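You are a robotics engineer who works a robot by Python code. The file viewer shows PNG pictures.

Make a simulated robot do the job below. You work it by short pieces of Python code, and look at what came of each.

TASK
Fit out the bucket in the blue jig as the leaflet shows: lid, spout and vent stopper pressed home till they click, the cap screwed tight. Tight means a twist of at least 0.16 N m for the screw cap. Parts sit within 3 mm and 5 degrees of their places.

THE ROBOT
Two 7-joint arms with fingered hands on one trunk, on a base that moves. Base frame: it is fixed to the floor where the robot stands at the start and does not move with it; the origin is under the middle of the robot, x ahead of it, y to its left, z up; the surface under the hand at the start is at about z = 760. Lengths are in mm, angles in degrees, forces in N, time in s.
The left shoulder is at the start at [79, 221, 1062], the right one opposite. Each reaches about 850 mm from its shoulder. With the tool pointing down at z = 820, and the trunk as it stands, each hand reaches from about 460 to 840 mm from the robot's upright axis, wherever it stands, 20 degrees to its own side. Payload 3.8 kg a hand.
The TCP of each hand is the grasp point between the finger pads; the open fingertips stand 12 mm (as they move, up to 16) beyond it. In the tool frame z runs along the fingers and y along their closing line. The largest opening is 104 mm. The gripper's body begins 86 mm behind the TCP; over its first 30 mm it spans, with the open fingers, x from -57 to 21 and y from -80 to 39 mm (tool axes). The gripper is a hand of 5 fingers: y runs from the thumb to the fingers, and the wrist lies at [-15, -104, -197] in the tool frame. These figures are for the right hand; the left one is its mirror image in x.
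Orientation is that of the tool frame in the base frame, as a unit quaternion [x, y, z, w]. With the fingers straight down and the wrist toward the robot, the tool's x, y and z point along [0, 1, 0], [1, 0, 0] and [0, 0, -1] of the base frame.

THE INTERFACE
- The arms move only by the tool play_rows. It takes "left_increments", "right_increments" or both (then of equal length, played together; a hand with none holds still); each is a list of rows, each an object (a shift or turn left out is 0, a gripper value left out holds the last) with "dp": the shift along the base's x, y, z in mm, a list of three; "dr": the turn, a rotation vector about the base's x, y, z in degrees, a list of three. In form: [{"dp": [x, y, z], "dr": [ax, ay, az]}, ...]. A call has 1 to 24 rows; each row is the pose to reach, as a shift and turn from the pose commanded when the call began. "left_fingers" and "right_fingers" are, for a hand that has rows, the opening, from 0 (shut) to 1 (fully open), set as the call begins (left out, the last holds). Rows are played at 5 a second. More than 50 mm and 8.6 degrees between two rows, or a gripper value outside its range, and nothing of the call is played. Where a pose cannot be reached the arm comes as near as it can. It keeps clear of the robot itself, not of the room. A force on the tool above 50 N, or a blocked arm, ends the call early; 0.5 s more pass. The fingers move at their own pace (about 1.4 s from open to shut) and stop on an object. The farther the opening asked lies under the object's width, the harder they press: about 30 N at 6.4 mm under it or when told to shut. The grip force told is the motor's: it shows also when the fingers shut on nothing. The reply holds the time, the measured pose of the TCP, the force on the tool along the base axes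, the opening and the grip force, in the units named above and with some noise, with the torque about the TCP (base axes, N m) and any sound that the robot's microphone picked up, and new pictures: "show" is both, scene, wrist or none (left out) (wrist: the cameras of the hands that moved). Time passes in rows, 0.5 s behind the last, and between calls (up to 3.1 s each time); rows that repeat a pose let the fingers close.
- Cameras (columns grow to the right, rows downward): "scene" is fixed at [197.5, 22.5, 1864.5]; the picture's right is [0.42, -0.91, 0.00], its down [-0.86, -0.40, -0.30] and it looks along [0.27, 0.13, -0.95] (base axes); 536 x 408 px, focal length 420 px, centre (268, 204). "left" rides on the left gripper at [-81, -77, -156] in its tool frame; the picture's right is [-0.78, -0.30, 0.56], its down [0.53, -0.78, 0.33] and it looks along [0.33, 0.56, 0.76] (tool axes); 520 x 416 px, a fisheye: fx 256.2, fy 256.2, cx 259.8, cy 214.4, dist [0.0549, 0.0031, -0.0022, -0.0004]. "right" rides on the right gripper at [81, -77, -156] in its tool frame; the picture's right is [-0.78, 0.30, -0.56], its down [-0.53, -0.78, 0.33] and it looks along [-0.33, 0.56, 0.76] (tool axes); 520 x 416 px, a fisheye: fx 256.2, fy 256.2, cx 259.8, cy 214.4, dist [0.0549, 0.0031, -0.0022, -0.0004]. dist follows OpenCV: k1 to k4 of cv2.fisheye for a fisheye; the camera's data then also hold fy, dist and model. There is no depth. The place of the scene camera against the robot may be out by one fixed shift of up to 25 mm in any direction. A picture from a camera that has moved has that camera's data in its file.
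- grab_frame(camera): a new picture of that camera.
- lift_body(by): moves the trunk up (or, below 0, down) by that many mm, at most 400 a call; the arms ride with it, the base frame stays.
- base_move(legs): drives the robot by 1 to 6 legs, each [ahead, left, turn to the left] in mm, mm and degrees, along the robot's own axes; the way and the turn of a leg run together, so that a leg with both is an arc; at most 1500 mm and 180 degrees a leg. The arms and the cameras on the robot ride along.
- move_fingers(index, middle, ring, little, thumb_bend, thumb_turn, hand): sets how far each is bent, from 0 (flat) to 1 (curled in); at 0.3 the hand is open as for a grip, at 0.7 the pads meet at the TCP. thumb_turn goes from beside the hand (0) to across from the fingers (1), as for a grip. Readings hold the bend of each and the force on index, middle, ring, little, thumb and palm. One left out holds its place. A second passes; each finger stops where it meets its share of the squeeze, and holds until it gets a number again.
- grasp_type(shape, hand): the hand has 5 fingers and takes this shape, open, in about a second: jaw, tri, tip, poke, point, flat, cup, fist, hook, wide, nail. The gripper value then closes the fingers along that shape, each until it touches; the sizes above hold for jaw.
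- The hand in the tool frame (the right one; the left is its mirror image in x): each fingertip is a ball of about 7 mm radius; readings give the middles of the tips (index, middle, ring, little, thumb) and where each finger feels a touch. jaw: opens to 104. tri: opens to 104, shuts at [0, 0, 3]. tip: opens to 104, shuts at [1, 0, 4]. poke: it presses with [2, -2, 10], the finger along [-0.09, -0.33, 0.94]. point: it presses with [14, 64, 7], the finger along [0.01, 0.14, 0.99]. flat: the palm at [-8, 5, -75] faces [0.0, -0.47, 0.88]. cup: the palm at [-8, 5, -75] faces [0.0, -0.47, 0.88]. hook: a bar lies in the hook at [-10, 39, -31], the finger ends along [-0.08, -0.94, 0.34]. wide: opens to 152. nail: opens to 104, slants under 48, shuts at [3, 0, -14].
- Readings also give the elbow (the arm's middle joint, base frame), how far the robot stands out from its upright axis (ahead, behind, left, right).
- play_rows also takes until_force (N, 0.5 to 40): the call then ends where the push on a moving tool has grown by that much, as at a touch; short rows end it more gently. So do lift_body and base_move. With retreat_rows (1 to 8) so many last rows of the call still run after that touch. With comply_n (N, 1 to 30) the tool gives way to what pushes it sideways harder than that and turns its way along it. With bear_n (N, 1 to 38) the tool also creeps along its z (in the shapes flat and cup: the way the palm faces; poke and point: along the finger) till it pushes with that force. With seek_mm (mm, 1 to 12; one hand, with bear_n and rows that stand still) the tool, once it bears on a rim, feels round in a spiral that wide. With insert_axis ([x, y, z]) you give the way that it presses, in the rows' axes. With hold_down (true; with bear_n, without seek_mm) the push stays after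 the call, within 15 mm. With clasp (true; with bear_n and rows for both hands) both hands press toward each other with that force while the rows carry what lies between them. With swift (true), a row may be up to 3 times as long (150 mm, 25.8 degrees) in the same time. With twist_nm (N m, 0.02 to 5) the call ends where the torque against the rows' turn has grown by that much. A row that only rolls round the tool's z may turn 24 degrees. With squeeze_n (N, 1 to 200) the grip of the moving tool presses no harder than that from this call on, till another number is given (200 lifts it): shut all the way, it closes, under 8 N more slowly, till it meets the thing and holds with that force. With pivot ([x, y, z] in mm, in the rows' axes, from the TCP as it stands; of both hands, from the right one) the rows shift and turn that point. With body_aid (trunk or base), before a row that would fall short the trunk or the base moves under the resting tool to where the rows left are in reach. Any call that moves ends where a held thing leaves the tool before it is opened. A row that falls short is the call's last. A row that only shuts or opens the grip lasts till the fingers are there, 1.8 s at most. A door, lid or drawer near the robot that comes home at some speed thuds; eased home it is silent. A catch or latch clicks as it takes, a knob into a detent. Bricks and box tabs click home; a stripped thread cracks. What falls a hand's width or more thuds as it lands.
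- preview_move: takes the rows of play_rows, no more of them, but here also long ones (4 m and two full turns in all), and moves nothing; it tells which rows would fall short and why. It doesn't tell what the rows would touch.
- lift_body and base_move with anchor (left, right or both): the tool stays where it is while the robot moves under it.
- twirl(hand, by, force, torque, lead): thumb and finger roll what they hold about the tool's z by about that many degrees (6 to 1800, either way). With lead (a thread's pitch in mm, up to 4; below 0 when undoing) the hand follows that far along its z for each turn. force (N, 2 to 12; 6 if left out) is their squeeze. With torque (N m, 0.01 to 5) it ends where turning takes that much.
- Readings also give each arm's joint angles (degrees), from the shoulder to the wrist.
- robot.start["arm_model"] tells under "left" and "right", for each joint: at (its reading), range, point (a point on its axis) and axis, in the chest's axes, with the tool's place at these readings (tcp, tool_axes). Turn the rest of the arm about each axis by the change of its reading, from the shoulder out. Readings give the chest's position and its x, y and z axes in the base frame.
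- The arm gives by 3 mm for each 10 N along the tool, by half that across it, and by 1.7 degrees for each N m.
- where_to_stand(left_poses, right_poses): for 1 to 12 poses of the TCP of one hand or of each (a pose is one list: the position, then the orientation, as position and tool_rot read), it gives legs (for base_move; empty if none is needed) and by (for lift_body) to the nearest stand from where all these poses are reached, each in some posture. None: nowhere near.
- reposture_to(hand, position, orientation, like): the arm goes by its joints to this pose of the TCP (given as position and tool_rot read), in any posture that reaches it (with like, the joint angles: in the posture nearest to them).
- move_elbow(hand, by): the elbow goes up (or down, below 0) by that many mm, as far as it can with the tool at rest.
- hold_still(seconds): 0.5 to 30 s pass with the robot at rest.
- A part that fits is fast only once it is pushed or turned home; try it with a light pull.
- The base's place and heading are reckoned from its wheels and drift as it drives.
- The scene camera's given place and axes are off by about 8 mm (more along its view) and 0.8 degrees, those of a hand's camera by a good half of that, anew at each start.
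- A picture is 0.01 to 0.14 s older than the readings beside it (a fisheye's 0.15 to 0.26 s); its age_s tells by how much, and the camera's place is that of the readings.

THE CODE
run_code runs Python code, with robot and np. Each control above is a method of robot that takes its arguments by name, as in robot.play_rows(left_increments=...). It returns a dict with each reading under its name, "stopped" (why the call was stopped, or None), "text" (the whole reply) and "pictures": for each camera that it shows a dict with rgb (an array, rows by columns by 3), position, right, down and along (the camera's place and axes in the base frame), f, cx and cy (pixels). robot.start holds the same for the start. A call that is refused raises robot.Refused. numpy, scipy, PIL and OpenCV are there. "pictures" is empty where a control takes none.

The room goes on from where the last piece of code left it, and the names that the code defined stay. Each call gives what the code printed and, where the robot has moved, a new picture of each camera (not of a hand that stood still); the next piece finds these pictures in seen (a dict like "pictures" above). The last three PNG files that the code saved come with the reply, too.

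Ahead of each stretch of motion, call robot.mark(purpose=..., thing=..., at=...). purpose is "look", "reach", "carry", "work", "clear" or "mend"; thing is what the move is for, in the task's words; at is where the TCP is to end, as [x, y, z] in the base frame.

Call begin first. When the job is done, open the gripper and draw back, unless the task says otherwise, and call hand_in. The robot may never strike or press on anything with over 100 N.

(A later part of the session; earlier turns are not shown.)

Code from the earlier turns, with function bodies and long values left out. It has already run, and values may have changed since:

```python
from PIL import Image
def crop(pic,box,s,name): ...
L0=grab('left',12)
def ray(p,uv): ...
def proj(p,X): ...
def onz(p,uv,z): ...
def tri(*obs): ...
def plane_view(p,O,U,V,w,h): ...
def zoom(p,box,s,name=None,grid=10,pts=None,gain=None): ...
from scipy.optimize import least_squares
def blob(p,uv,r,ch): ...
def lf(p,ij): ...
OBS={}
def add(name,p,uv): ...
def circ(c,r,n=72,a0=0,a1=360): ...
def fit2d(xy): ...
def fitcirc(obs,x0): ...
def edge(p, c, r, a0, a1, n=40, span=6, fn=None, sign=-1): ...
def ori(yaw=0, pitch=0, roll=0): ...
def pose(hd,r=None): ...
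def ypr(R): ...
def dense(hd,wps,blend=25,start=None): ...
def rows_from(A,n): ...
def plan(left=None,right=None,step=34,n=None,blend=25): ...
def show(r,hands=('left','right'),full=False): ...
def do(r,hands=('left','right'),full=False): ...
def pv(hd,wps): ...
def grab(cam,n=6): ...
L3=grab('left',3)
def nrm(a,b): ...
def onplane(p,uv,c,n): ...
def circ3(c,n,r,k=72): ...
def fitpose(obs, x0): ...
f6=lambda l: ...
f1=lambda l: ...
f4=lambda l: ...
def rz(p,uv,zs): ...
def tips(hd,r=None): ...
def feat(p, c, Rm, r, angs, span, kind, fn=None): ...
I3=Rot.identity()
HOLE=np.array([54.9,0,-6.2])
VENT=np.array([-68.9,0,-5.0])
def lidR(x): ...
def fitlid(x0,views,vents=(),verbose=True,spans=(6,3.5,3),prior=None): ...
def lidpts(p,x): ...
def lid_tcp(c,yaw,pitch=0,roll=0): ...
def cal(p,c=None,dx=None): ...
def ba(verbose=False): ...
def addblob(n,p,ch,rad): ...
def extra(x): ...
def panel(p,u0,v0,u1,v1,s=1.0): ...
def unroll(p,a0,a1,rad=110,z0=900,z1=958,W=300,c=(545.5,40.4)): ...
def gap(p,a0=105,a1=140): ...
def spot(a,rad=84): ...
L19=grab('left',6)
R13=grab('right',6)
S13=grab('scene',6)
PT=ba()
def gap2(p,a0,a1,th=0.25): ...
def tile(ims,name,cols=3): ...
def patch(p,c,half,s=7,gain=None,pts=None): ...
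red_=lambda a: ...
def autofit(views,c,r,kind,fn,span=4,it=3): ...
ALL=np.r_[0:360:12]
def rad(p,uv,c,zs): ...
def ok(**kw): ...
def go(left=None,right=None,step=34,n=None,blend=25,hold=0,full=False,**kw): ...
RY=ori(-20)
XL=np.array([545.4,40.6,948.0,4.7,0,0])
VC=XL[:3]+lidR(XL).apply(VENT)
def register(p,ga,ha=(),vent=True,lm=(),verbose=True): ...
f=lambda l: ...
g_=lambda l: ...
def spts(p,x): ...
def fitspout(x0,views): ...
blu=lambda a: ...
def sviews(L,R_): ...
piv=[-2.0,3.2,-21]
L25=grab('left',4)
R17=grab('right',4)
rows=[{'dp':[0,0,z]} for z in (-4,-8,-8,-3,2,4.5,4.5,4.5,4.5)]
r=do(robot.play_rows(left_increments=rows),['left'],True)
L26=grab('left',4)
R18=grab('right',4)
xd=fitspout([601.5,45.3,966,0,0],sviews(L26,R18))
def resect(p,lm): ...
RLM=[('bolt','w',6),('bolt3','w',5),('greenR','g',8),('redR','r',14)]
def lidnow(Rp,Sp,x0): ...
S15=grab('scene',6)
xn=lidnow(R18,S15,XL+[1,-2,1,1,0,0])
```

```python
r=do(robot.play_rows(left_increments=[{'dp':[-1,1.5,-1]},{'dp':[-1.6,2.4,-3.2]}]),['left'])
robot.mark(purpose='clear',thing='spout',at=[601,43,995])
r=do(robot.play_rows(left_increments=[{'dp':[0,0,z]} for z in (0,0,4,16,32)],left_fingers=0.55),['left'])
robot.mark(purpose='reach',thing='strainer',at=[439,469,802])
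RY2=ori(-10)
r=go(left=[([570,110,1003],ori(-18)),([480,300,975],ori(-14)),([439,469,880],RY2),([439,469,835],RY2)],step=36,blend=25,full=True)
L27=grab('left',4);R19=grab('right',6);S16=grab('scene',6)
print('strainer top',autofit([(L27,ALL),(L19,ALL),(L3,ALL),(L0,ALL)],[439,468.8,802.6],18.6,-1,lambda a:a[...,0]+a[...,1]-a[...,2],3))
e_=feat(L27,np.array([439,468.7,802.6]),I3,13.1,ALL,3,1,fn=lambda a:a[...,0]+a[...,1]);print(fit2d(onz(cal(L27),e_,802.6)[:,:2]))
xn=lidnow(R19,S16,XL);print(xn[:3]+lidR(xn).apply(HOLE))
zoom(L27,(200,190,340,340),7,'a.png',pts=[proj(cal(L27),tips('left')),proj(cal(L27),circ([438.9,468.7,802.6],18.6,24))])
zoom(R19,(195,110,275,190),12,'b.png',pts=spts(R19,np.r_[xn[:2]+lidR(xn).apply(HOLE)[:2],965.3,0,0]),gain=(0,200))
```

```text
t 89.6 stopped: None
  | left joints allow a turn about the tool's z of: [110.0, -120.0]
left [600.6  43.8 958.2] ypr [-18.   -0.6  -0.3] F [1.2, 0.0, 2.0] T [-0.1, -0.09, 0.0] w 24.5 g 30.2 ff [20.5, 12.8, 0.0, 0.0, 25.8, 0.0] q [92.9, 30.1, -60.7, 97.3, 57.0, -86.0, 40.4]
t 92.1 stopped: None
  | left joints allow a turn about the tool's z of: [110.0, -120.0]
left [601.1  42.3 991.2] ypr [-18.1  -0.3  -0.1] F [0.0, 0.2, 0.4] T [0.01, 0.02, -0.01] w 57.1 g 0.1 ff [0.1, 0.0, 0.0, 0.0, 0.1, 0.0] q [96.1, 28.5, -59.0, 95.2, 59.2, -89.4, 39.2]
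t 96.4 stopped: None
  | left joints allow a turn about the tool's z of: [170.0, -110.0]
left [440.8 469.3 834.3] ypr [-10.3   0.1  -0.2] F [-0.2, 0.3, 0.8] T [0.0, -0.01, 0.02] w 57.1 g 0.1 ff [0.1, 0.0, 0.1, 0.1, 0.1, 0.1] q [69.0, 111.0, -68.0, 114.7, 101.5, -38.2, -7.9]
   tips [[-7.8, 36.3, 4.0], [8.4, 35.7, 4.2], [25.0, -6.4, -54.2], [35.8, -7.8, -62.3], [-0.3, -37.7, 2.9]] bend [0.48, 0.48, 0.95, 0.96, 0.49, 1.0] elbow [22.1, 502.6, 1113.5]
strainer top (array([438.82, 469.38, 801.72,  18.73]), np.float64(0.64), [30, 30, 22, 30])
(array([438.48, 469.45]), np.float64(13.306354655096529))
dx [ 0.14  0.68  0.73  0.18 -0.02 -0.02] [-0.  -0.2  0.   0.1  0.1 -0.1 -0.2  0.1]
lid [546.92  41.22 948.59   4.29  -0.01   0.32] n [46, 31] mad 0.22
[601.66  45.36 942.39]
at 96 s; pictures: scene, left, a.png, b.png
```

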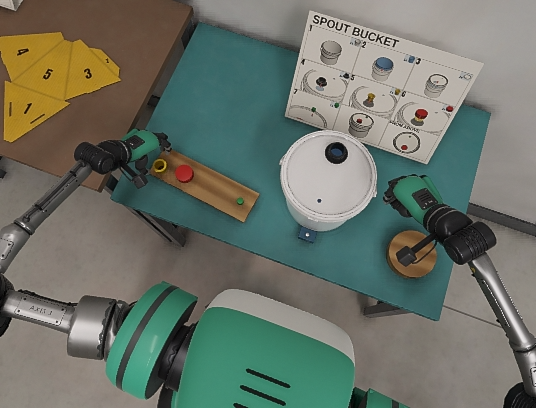

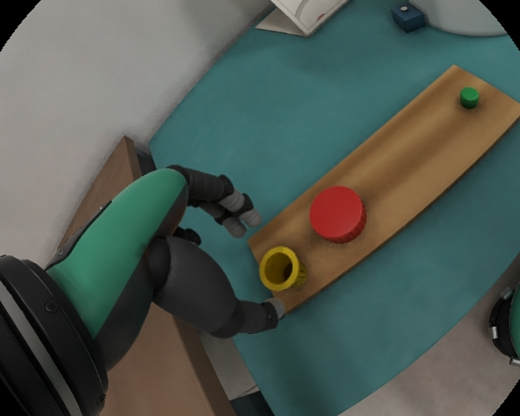

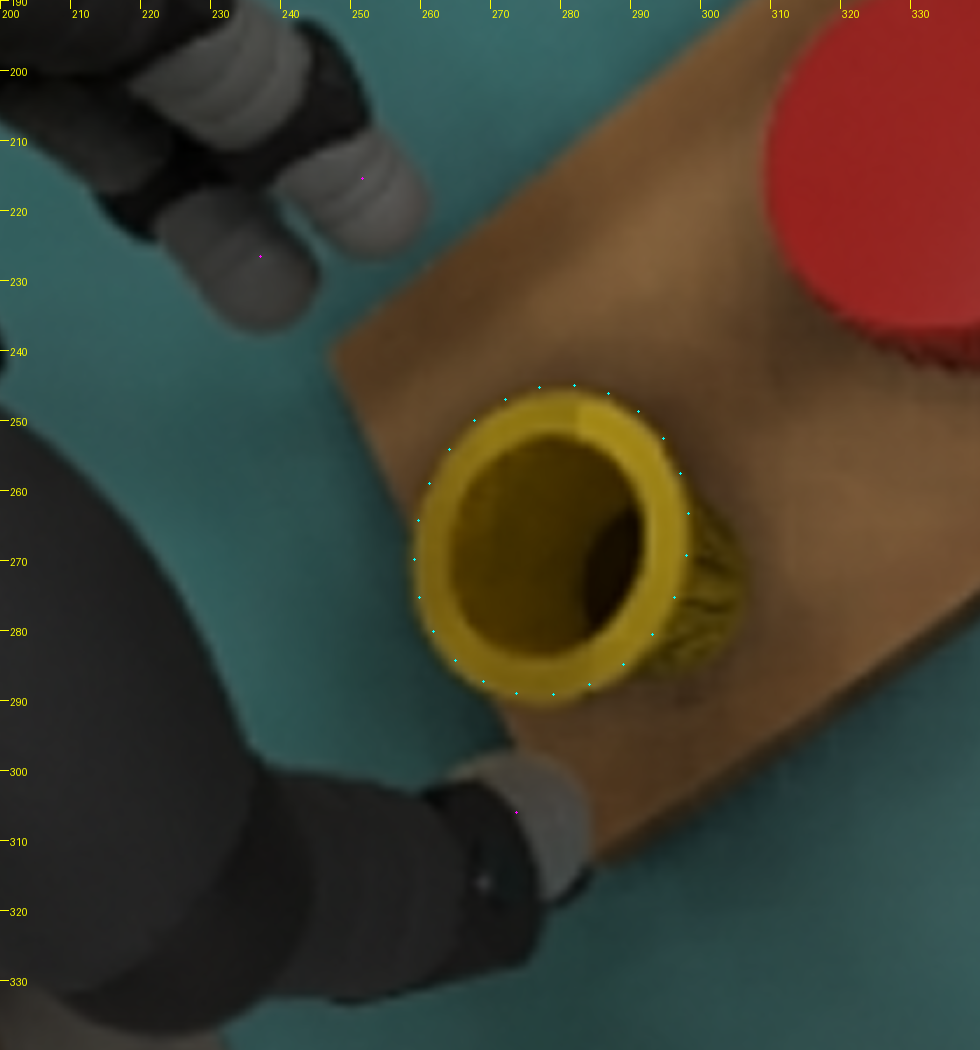

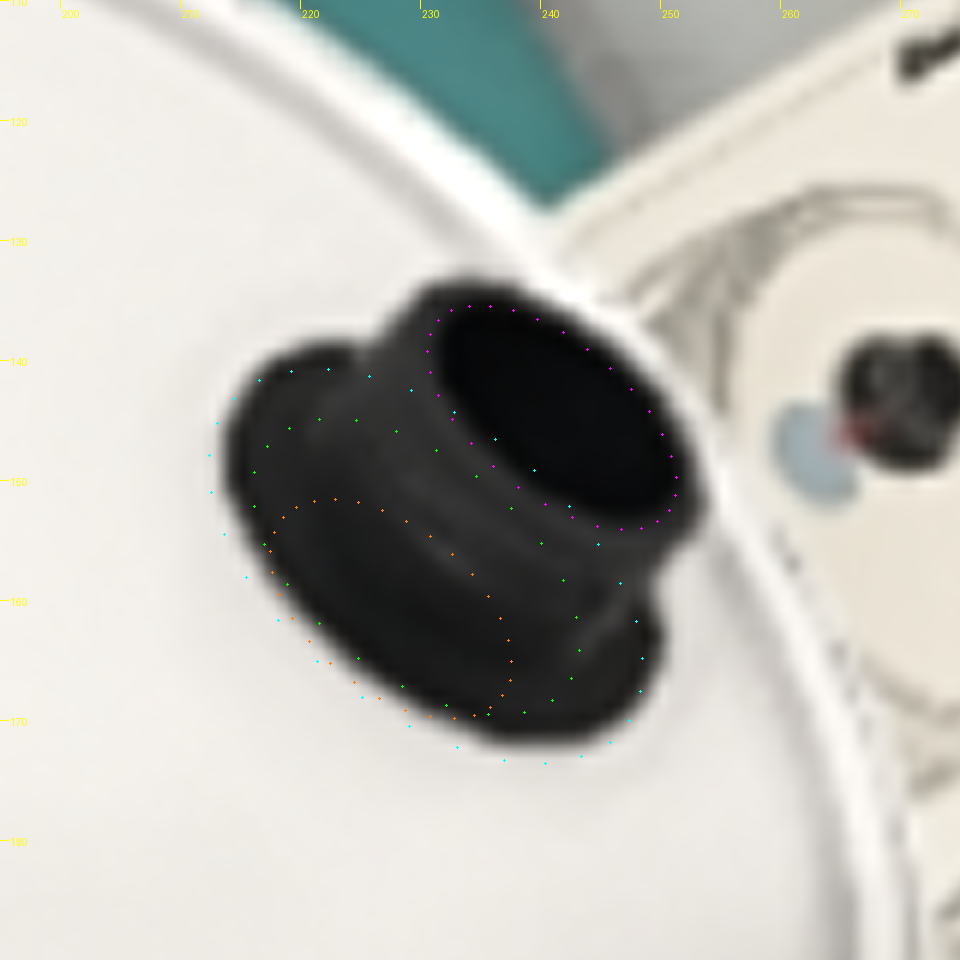

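```python
g=np.array([438.6,469.3,802])+RY2.apply([0,0.5,0])
r=go(left=[(g,RY2)],step=14)
r=do(robot.play_rows(left_increments=[{'dp':[0,0,0]}]*6,left_fingers=0.0,squeeze_n=10),['left'],True)
L28=grab('left',4)
zoom(L28,(200,190,340,340),7,'a.png',pts=[proj(cal(L28),tips('left')),proj(cal(L28),circ([438.6,469.3,802.3],18.6,24))])
```

```text
t 97.4 stopped: None
  | left joints allow a turn about the tool's z of: [170.0, -160.0]
left [438.4 469.9 800.3] ypr [-9.7  0.1 -0.2] F [-1.1, -1.4, -0.4] T [-0.01, -0.04, 0.01] w 57.1 g 0.0 ff [0.0, 0.1, 0.0, 0.0, 0.0, 0.1] q [66.6, 109.6, -71.2, 114.2, 98.7, -32.9, -6.8]
t 100.6 stopped: None
  | left joints allow a turn about the tool's z of: [170.0, -160.0]
left [438.6 469.8 800.2] ypr [-9.7 -0.  -0.2] F [1.1, 0.3, -0.3] T [-0.01, -0.01, -0.01] w 23.7 g 10.0 ff [4.6, 3.1, 0.0, 0.1, 8.0, 0.0] q [66.5, 109.6, -71.3, 114.2, 98.6, -32.8, -6.7]
   tips [[-9.6, 17.1, 3.7], [7.5, 14.5, 3.6], [24.1, -5.6, -65.2], [37.2, -6.0, -70.5], [0.9, -18.0, 2.3]] bend [0.63, 0.65, 1.0, 1.0, 0.59, 1.0] elbow [28.8, 505.2, 1111.4]
at 101 s; pictures: scene, left, a.png
```

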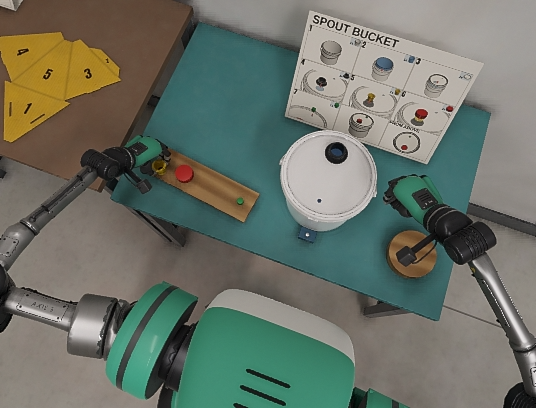

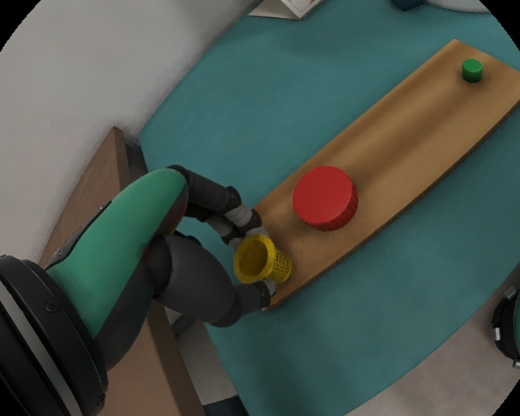

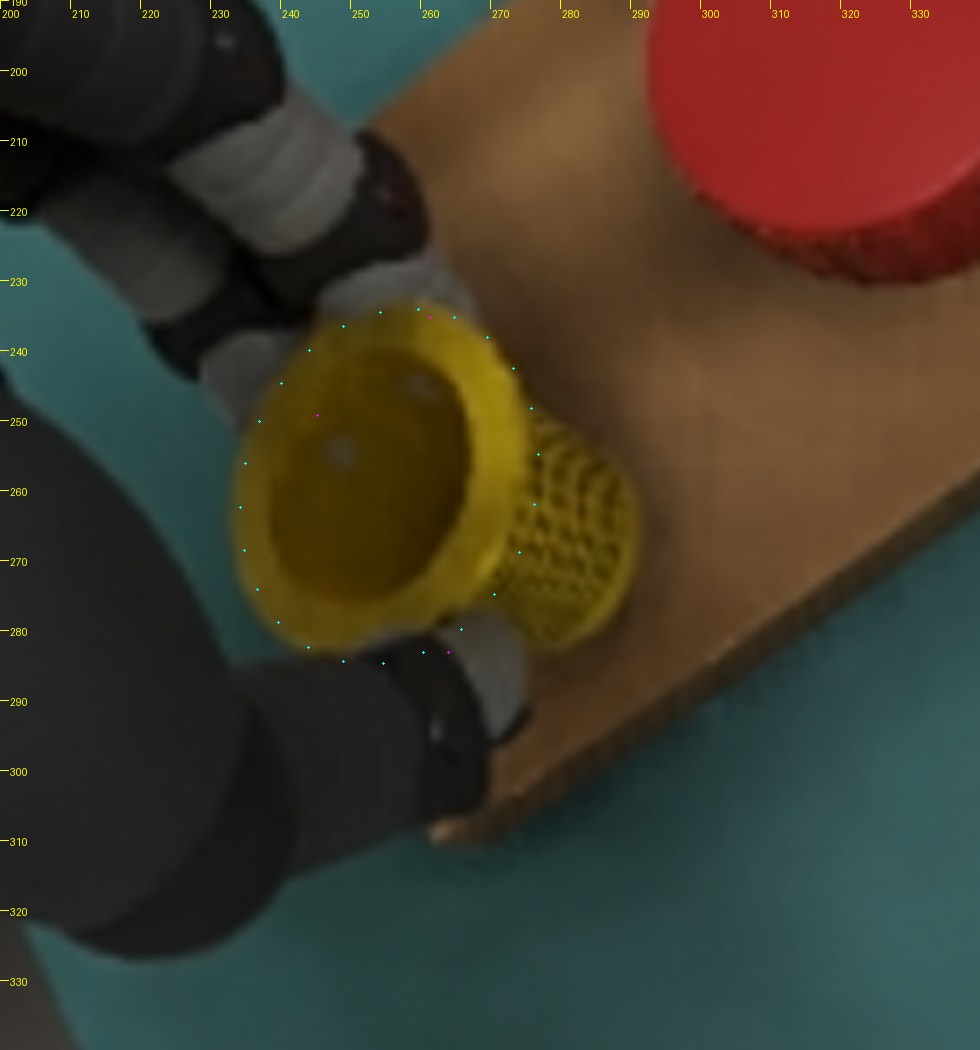

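```python
robot.mark(purpose='carry',thing='strainer',at=[602,45,975])
p,R=pose('left')
r=go(left=[(p+[0,0,60],RY2),([475,300,1005],ori(-14)),([601.5,46,1028],RY),([601.5,45.5,1005],RY)],step=36,blend=22,full=True)
L29=grab('left',4);R20=grab('right',4)
XL=np.array([546.9,41.2,948.2,4.4,0,0]);HC=XL[:3]+lidR(XL).apply(HOLE);VC=XL[:3]+lidR(XL).apply(VENT)
register(L29,np.r_[-110:-15:4,100:250:4],vent=False,lm=[('gtop','g',4)]);register(R20,np.r_[60:340:5],vent=False,lm=[('bolt','w',6)])
yel=lambda a:a[...,0]+a[...,1]-2*a[...,2]
p,R=pose('left')
def ypts(p_,x):
    n_=nrm(*x[3:]);return [proj(cal(p_),circ3(x[:3]+h_*n_,n_,r_,30)) for r_,h_ in [(18.6,0),(13.1,0),(12,-32)]]
x0=np.r_[p[:2],p[2]+2.5,0,0]
zoom(L29,(220,210,320,310),10,'a.png',pts=ypts(L29,x0)+spts(L29,np.r_[HC[:2],965.5,0,0])[:2],gain=(0,200))
zoom(R20,(205,85,295,185),10,'b.png',pts=ypts(R20,x0)+spts(R20,np.r_[HC[:2],965.5,0,0])[:2],gain=(0,200))
```

```text
t 105.5 stopped: None
  | left joints allow a turn about the tool's z of: [100.0, -120.0]
left [ 602.1   45.7 1007.9] ypr [-20.1   0.1   0.2] F [0.2, -0.3, 0.2] T [0.02, -0.03, 0.0] w 21.8 g 9.6 ff [5.4, 2.7, 0.0, 0.0, 7.4, 0.0] q [96.8, 27.6, -56.9, 93.3, 60.6, -90.8, 35.4]
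   tips [[-7.9, 17.2, 4.5], [9.2, 14.5, 2.7], [25.5, -3.7, -64.6], [37.7, -5.2, -71.4], [0.9, -18.0, 2.3]] bend [0.62, 0.66, 1.0, 1.0, 0.61, 1.0] elbow [351.4, 334.0, 1044.1]
dx [ 0.22 -1.99 -1.22 -0.03  0.04  0.04] mad 0.09 pts [0.  0.1]
dx [ 0.11  1.33  0.71  0.04 -0.   -0.15] mad 0.08 pts [-0.1 -0.4]
at 105 s; pictures: scene, left, a.png, b.png
```

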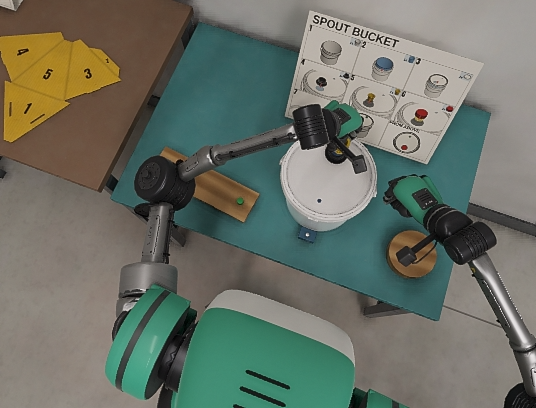

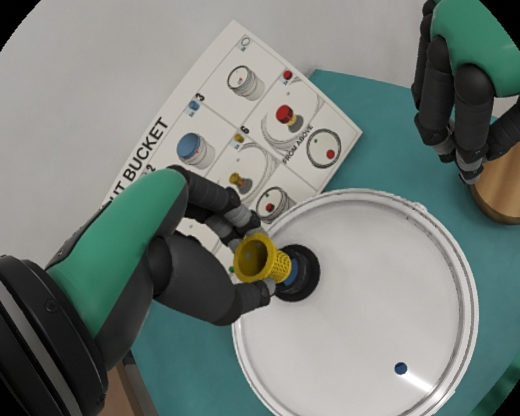

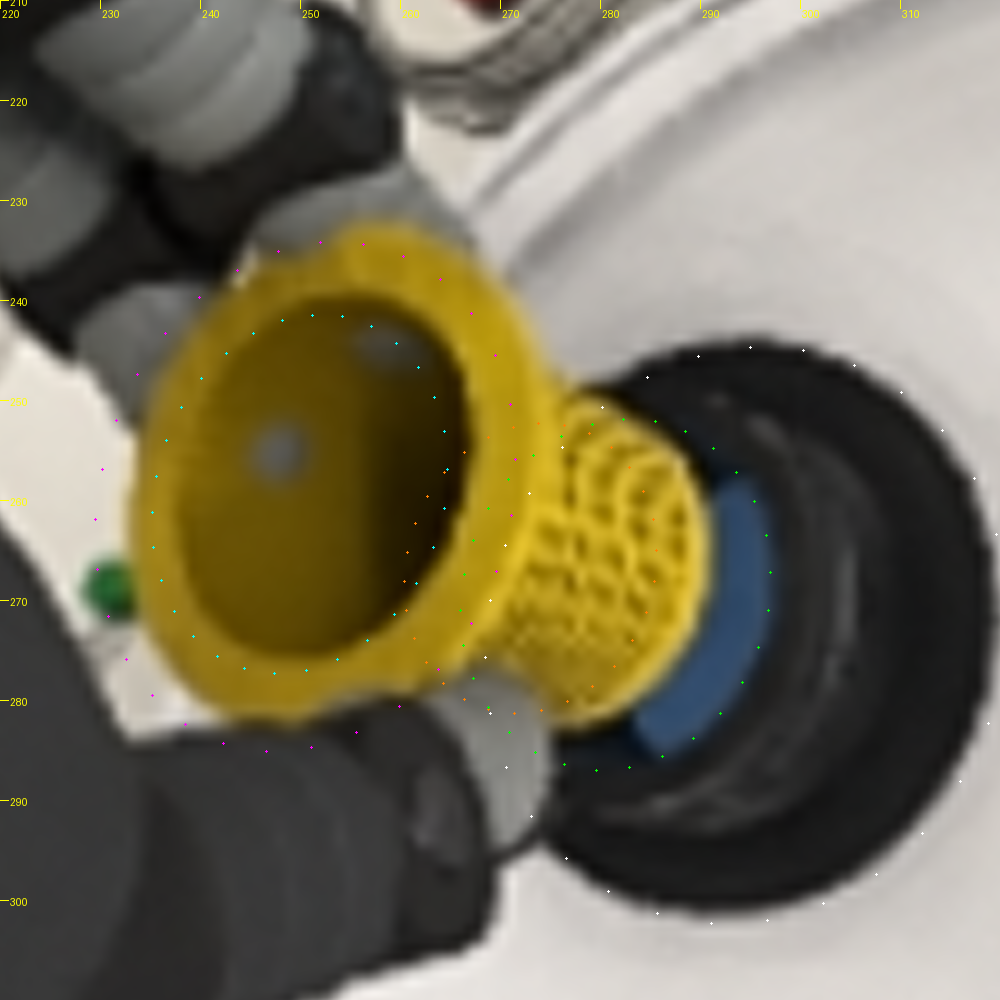

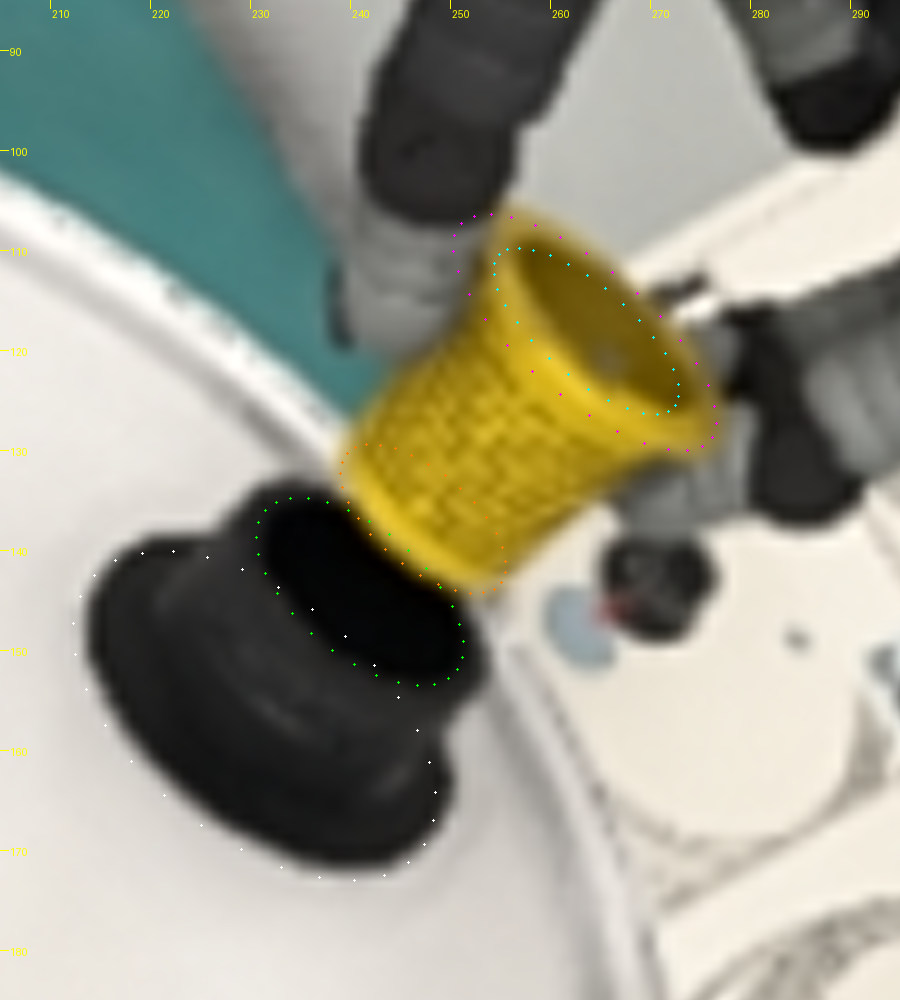

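```python
f=lambda l:np.array(l)/10+(220,210);g_=lambda l:np.array(l)/10+(205,85)
ob=[(L29,f([(177,500),(215,375),(340,294),(440,340),(468,450),(420,590),(295,657),(210,618)]),13.1,0),
    (L29,f([(600,397),(680,450),(712,550),(685,660),(590,728)]),12.5,-32),
    (R20,g_([(510,255),(550,238),(640,305),(684,395),(650,412),(560,350)]),13.1,0),
    (R20,g_([(337,455),(360,510),(420,565),(480,588),(505,570)]),12.5,-32)]
xy,e=fitpose(ob,x0);n_=nrm(*xy[3:]);foot=xy[:3]-32*n_;print(xy,e,foot)
sp=fitspout([602,45.5,965.5,0,0],[(L29,27.1,-23,np.r_[190:350:6],1,red_),(R20,27.1,-23,np.r_[120:350:6],1,blu),(R20,15.2,0,np.r_[130:330:10],1,blu)])
d=sp[:2]-foot[:2];print('shift',d)
assert np.linalg.norm(d)<5
rows=[{'dp':[d[0]*f_,d[1]*f_,-z]} for f_,z in [(0.7,3),(1,7),(1,11),(1,15),(1,19),(1,23),(1,27),(1,30),(1,32)]]
r=do(robot.play_rows(left_increments=rows,until_force=2.5),['left'],True)
L30=grab('left',3);R21=grab('right',3)
zoom(R21,(205,95,295,185),10,'b.png',gain=(0,200))
```

```text
[ 598.53   41.83 1014.34    3.08   -1.02] 0.6994309237347675 [596.81  42.4  982.39]
pose [600.79  44.12 968.4   -3.4   -3.91] e 0.64 foot [602.62  46.22 937.53] [27, 39, 19]
shift [3.98 1.72]
t 107.9 stopped: stopped in row 9 (left hand): the force on the tool changed by as much as was asked; the commanded pose now lies on the row's line, as far along as the tool got
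  | left joints allow a turn about the tool's z of: [110.0, -120.0]
  | stopped in row 9 (left hand): the force on the tool changed by as much as was asked; the commanded pose now lies on the row's line, as far along as the tool got
left [605.3  47.  977.1] ypr [-20.1   0.1   0.2] F [0.0, -0.2, 0.8] T [-0.01, -0.01, -0.01] w 21.2 g 10.0 ff [6.2, 3.5, 0.0, 0.0, 7.4, 0.1] q [93.6, 28.8, -57.7, 94.7, 58.6, -88.2, 35.6]
   tips [[-8.7, 17.0, 3.1], [7.9, 13.0, 3.1], [25.5, -3.7, -64.6], [37.7, -5.2, -71.4], [-0.6, -18.9, 2.7]] bend [0.63, 0.66, 1.0, 1.0, 0.61, 1.0] elbow [344.0, 339.1, 1028.3]
at 108 s; pictures: scene, left, b.png
```

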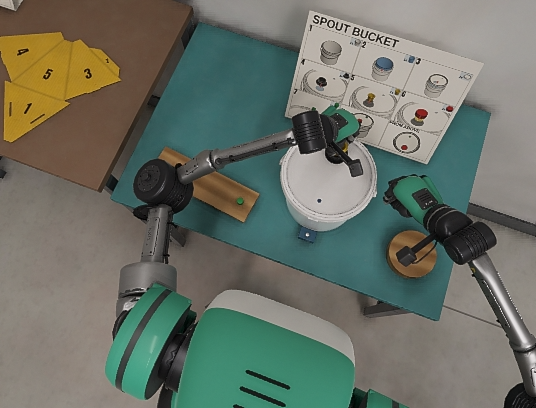

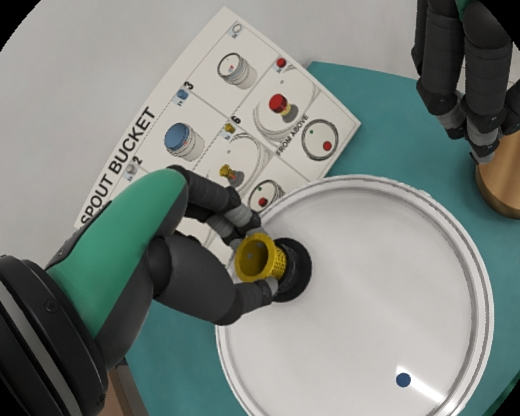

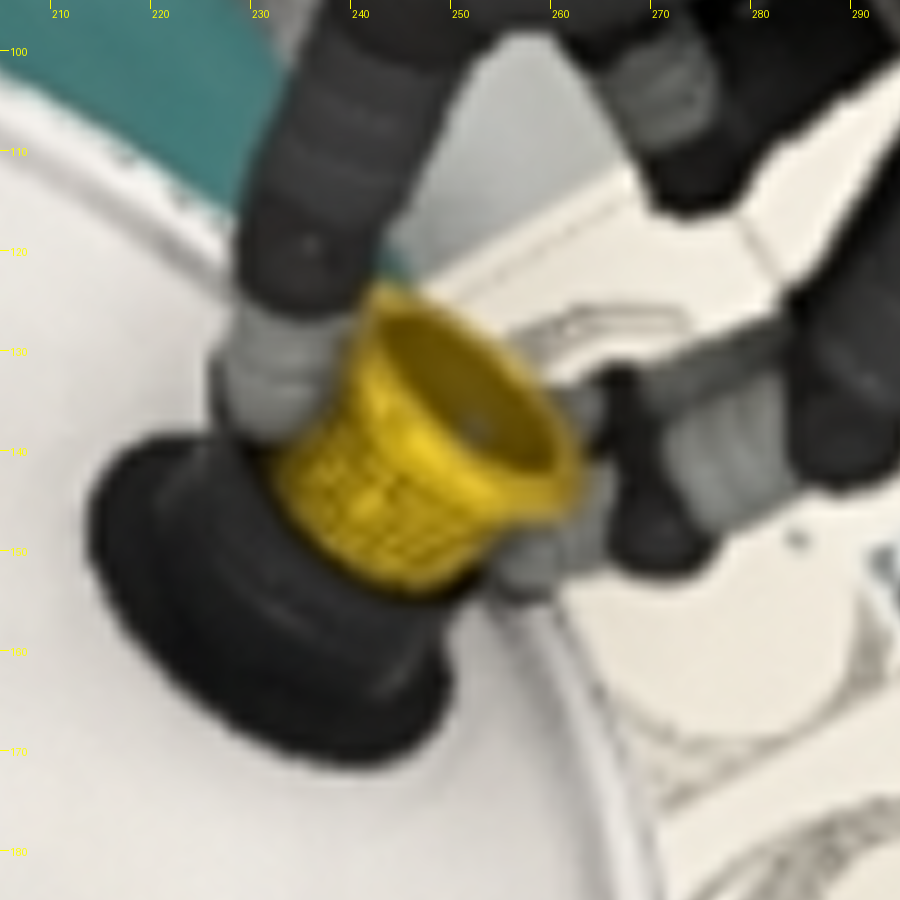

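```python
robot.mark(purpose='clear',thing='strainer',at=[603,47,1000])
r=do(robot.play_rows(left_increments=[{'dp':[0,0,z]} for z in (0.5,1,3,10,20)],left_fingers=0.64),['left'],True)
L31=grab('left',4);R22=grab('right',4)
zoom(R22,(205,105,285,185),11,'b.png',gain=(0,200))
zoom(L31,(240,220,340,320),9,'a.png',gain=(0,200))
```

```text
t 110.5 stopped: None
  | left joints allow a turn about the tool's z of: [100.0, -120.0]
left [606.3  45.1 996.5] ypr [-20.    0.1   0.2] F [0.9, 0.2, -0.6] T [0.01, -0.02, 0.0] w 66.0 g 0.0 ff [0.1, 0.0, 0.0, 0.0, 0.1, 0.0] q [95.6, 27.6, -56.8, 93.0, 59.6, -90.0, 34.9]
   tips [[-9.0, 40.4, 5.0], [8.2, 40.7, 3.2], [25.0, -7.3, -56.0], [36.0, -9.7, -61.5], [-0.7, -42.1, 3.1]] bend [0.44, 0.45, 0.95, 0.96, 0.44, 1.0] elbow [350.1, 336.7, 1039.1]
at 111 s; pictures: scene, left, b.png, a.png
```

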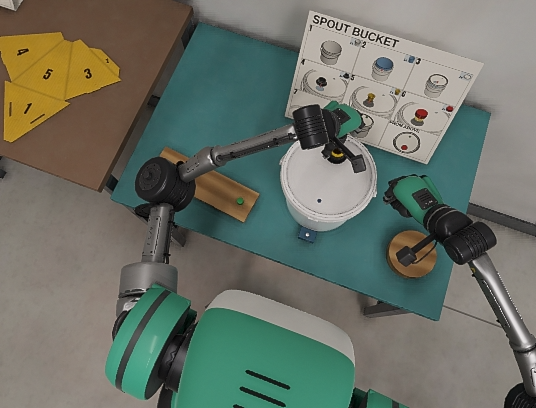

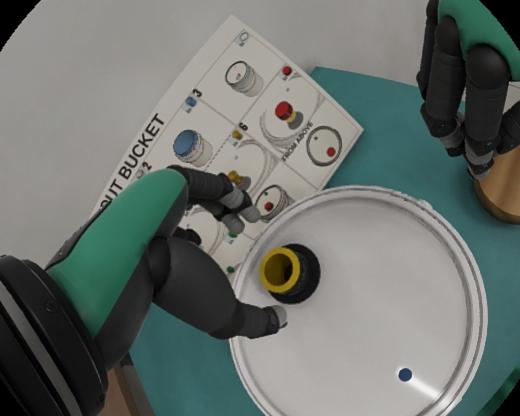

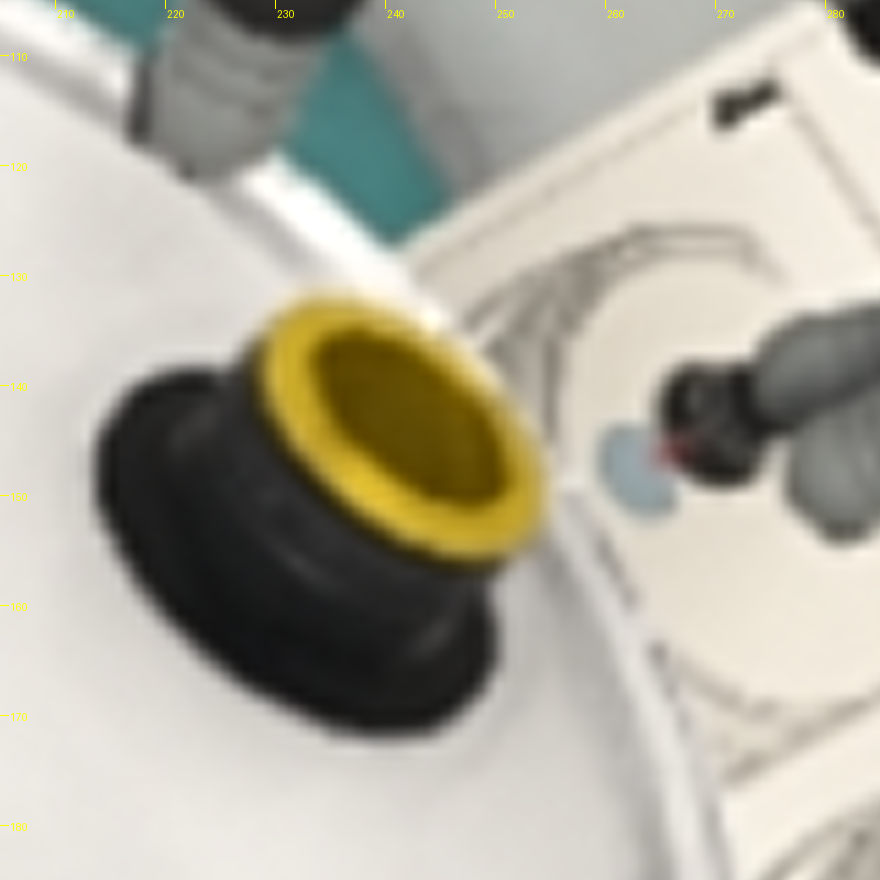

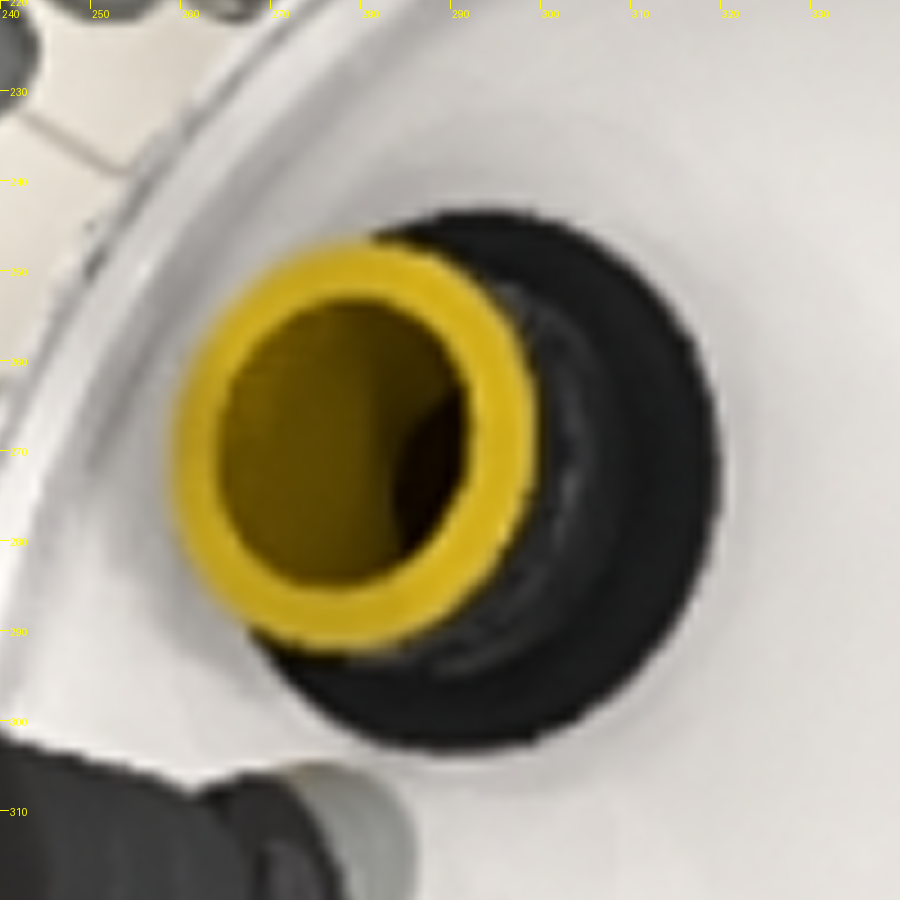

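```python
register(L31,np.r_[-110:-15:4,100:250:4],vent=False,lm=[('gtop','g',4)]);register(R22,np.r_[60:340:5],vent=False,lm=[('bolt','w',6)])
print('collar',autofit([(L31,ALL),(R22,ALL)],[602,45.5,967.5],13.1,1,lambda a:a[...,0]+a[...,1],3))
print('collar o',autofit([(L31,ALL),(R22,ALL)],[602,45.5,967.5],18.6,-1,yel,3))
print('flange',autofit([(L31,np.r_[160:360:8]),(R22,np.r_[120:350:8])],[602,45.5,943],27.1,1,red_,3))
for y0 in (60,45):
    pv('left',[([602,45,990],ori(y0)),([602,45,968],ori(y0))]+[([602,45,968],ori(y)) for y in (20,-20,-60,-90,-110,-125,-140)])
robot.mark(purpose='reach',thing='screw cap',at=[450,403,787])
r=go(left=[([570,110,1005],ori(-18)),([485,290,965],ori(-12)),([450.5,403,865],RY2),([450.5,403,815],RY2)],step=36,blend=25,full=True)
L32=grab('left',4)
e_=feat(L32,np.array([450.4,403.1,790.8]),I3,23.2,np.r_[-30:150:8],3,-1,fn=lambda a:a[...,0]-a[...,1]);print(fit2d(onz(cal(L32),e_,790.8)[:,:2]))
zoom(L32,(200,190,340,340),7,'a.png',pts=[proj(cal(L32),tips('left')),proj(cal(L32),circ([450.4,403.1,790.8],23.3,24)),proj(cal(L32),circ([450.4,403.1,771],23.5,24))])
```

```text
dx [ 0.11  0.17 -1.64 -0.03 -0.17  0.01] mad 0.12 pts [-0.  -0.1]
dx [ 0.07  1.26  0.59  0.1  -0.01 -0.14] mad 0.09 pts [-0.1 -0.3]
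collar (array([601.92,  45.38, 967.82,  13.23]), np.float64(0.3), [30, 30])
collar o (array([602.01,  45.36, 966.69,  18.9 ]), np.float64(0.66), [30, 30])
flange (array([602.06,  45.37, 944.37,  27.13]), np.float64(0.53), [24, 29])
left hand would fall short: row 9 (row 9: joint 6 at its end (1 is at the shoulder); short by 1.0 mm and 5.0 degrees; the last pose is in reach with the trunk moved by -50.0 mm; with body_aid the robot looks for a place from which the rows are in reach)
left fingertips at the last pose, as now bent (base frame): [[564.0, 28.0, 965.0], [575.0, 15.0, 966.0], [622.0, 32.0, 1025.0], [631.0, 25.0, 1031.0], [633.0, 74.0, 966.0]]
left hand would fall short: row 9 (row 9: joint 6 at its end (1 is at the shoulder); short by 1.0 mm and 5.0 degrees; the last pose is in reach with the trunk moved by -50.0 mm; with body_aid the robot looks for a place from which the rows are in reach)
left fingertips at the last pose, as now bent (base frame): [[564.0, 28.0, 965.0], [575.0, 15.0, 966.0], [622.0, 32.0, 1025.0], [631.0, 25.0, 1031.0], [633.0, 74.0, 966.0]]
t 114.6 stopped: None
  | left joints allow a turn about the tool's z of: [180.0, -100.0]
left [448.2 406.  814.4] ypr [-10.1  -0.1   0.1] F [-0.3, -0.2, 0.4] T [-0.01, 0.03, -0.04] w 66.0 g 0.0 ff [0.0, 0.1, 0.0, 0.1, 0.0, 0.0] q [62.5, 106.9, -64.5, 122.8, 83.2, -35.3, 13.4]
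   tips [[-9.0, 40.4, 5.0], [8.2, 40.7, 3.2], [25.0, -7.3, -56.0], [36.0, -9.7, -61.5], [-0.7, -42.1, 3.1]] bend [0.44, 0.45, 0.95, 0.96, 0.44, 0.99] elbow [42.7, 507.5, 1114.8]
(array([452.04, 403.47]), np.float64(23.429529857201057))
at 115 s; pictures: scene, left, a.png
```

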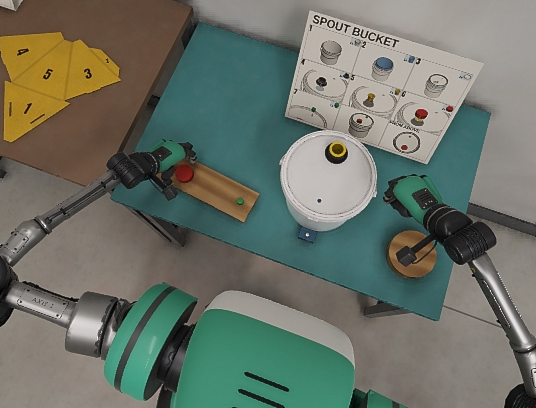

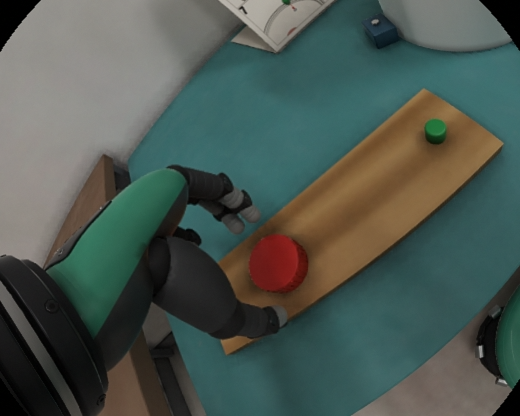

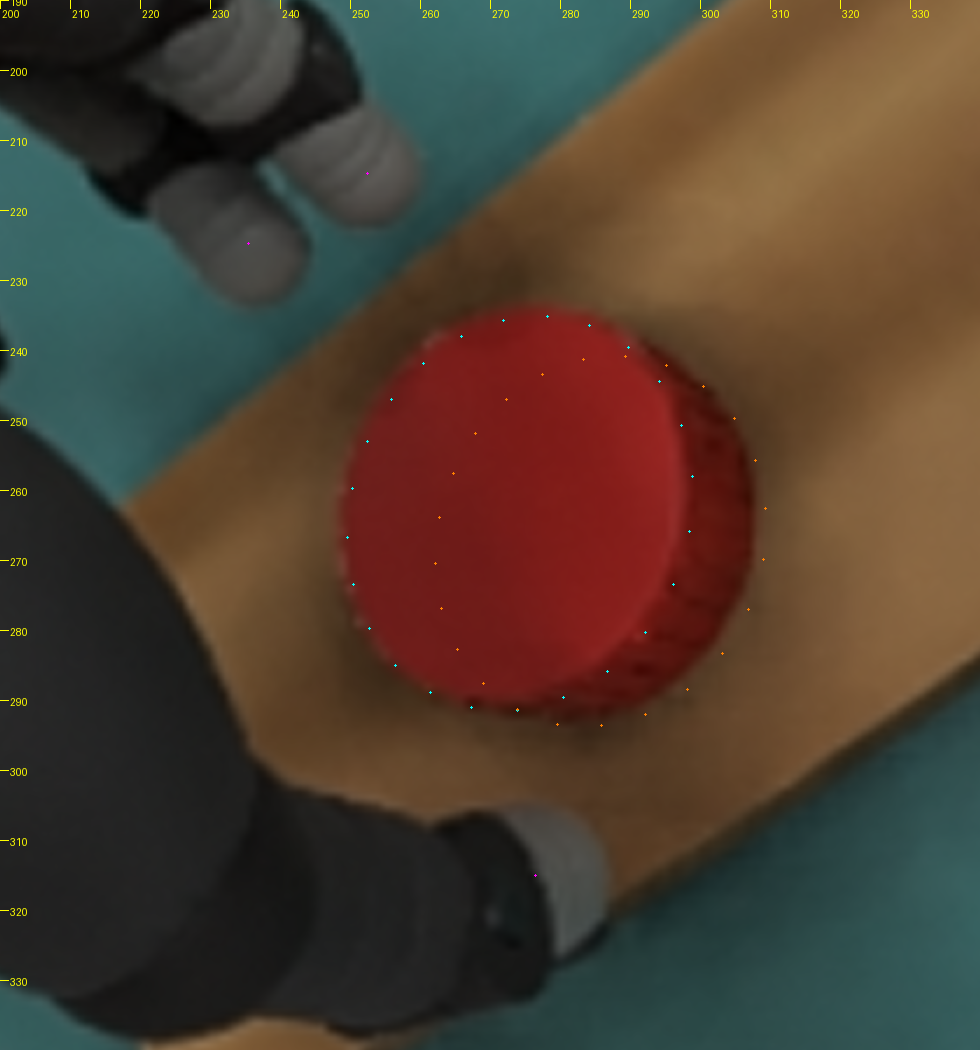

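```python
r=go(left=[(np.array([452.3,403.4,785.5]),RY2)],step=14)
r=do(robot.play_rows(left_increments=[{'dp':[0,0,0]}]*7,left_fingers=0.0,squeeze_n=25),['left'],True)
L33=grab('left',4)
zoom(L33,(200,190,340,340),7,'a.png',pts=[proj(cal(L33),tips('left')),proj(cal(L33),circ([451.5,403.3,790.8],23.3,24)),proj(cal(L33),circ([451.5,403.3,771],23.5,24))])
```

```text
t 115.5 stopped: None
  | left joints allow a turn about the tool's z of: [0.0, -150.0]
left [452.1 402.5 788. ] ypr [-10.1   0.    0. ] F [-0.2, -0.8, -0.1] T [0.03, 0.01, -0.01] w 66.0 g 0.2 ff [0.1, 0.0, 0.0, 0.0, 0.0, 0.0] q [60.4, 104.0, -66.4, 121.4, 77.7, -32.6, 16.8]
t 118.0 stopped: None
  | left joints allow a turn about the tool's z of: [0.0, -150.0]
left [452.1 402.3 788.4] ypr [-10.1  -0.1   0.1] F [0.3, 0.4, 0.8] T [-0.01, -0.01, -0.01] w 33.4 g 25.2 ff [12.0, 12.5, 0.1, 0.0, 24.1, 0.0] q [60.4, 104.1, -66.4, 121.4, 77.7, -32.6, 16.9]
   tips [[-9.3, 24.4, 4.1], [8.6, 24.5, 4.5], [24.8, -5.4, -64.0], [35.6, -7.0, -68.7], [0.3, -27.5, 3.1]] bend [0.57, 0.56, 1.0, 1.0, 0.55, 1.0] elbow [53.8, 511.8, 1106.1]
at 118 s; pictures: scene, left, a.png
```

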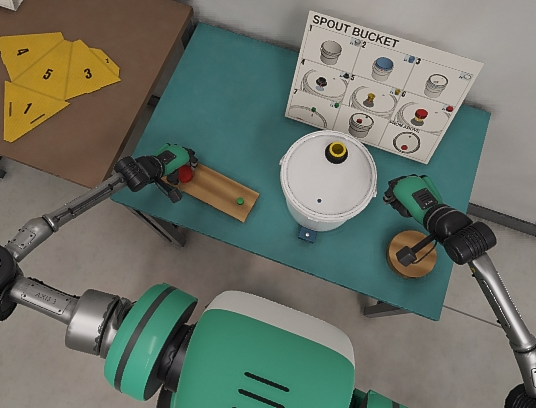

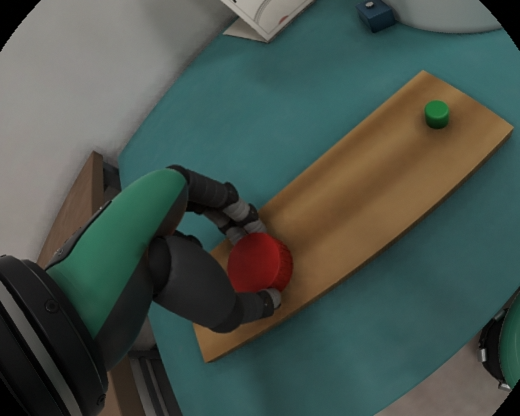

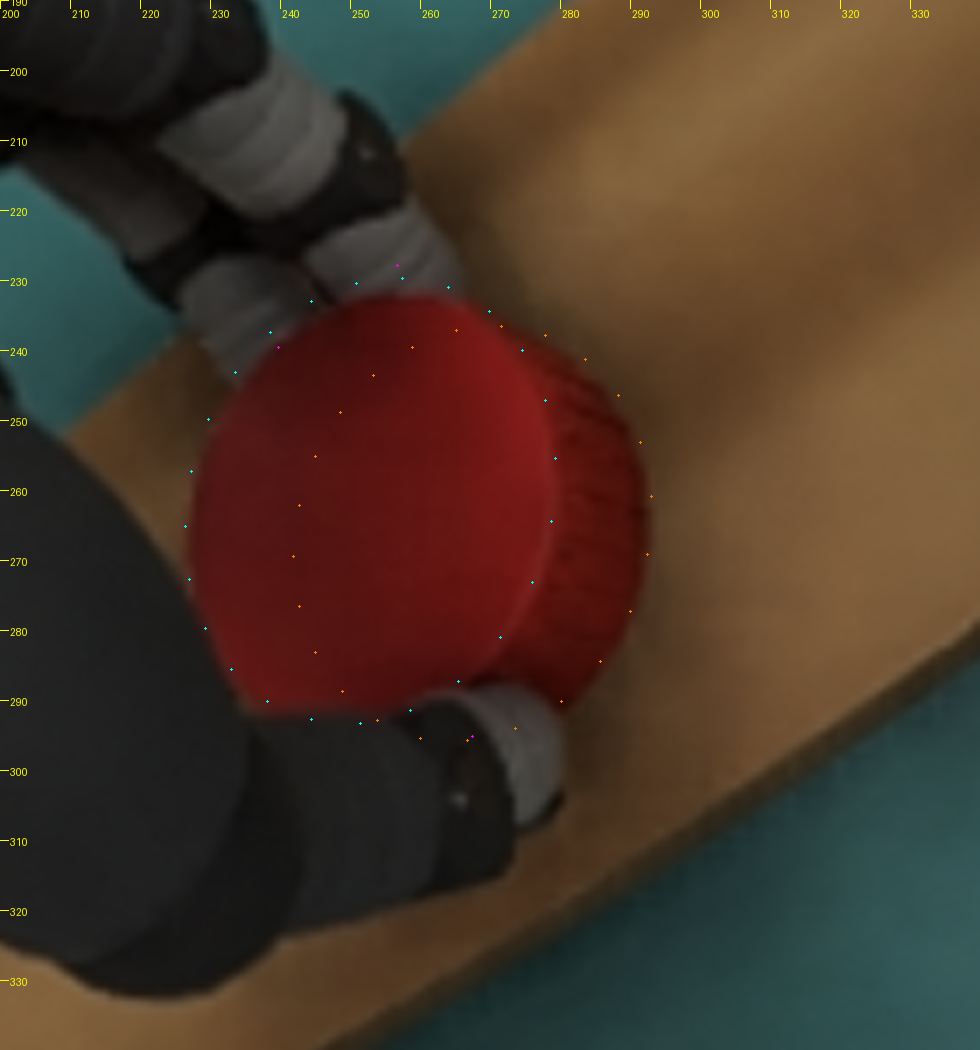

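```python
robot.mark(purpose='carry',thing='screw cap',at=[602,45,975])
p,R=pose('left');RC=ori(45)
r=go(left=[(p+[0,0,60],RY2),([490,270,1000],ori(5)),([602,46,1015],RC),([602,45.4,991],RC)],step=34,blend=22,full=True)
L34=grab('left',6);R23=grab('right',6)
zoom(L34,(130,100,520,416),3,'a.png',grid=20)
zoom(R23,(195,90,295,190),10,'b.png',gain=(0,200))
```

```text
t 122.7 stopped: None
  | left joints allow a turn about the tool's z of: [170.0, -50.0]
left [602.5  46.5 988.7] ypr [45.   0.1 -0.1] F [-0.2, -0.1, 0.1] T [0.03, 0.01, 0.03] w 32.9 g 24.8 ff [11.5, 12.7, 0.0, 0.1, 24.6, 0.1] q [124.2, 14.6, -96.1, 79.6, 73.7, -103.7, 104.2]
   tips [[-9.3, 24.4, 4.1], [9.2, 25.1, 4.6], [26.1, -4.7, -66.5], [38.3, -6.4, -69.9], [0.3, -27.5, 3.1]] bend [0.57, 0.56, 1.0, 1.0, 0.55, 1.0] elbow [353.4, 264.7, 1164.4]
at 123 s; pictures: scene, left, a.png, b.png
```

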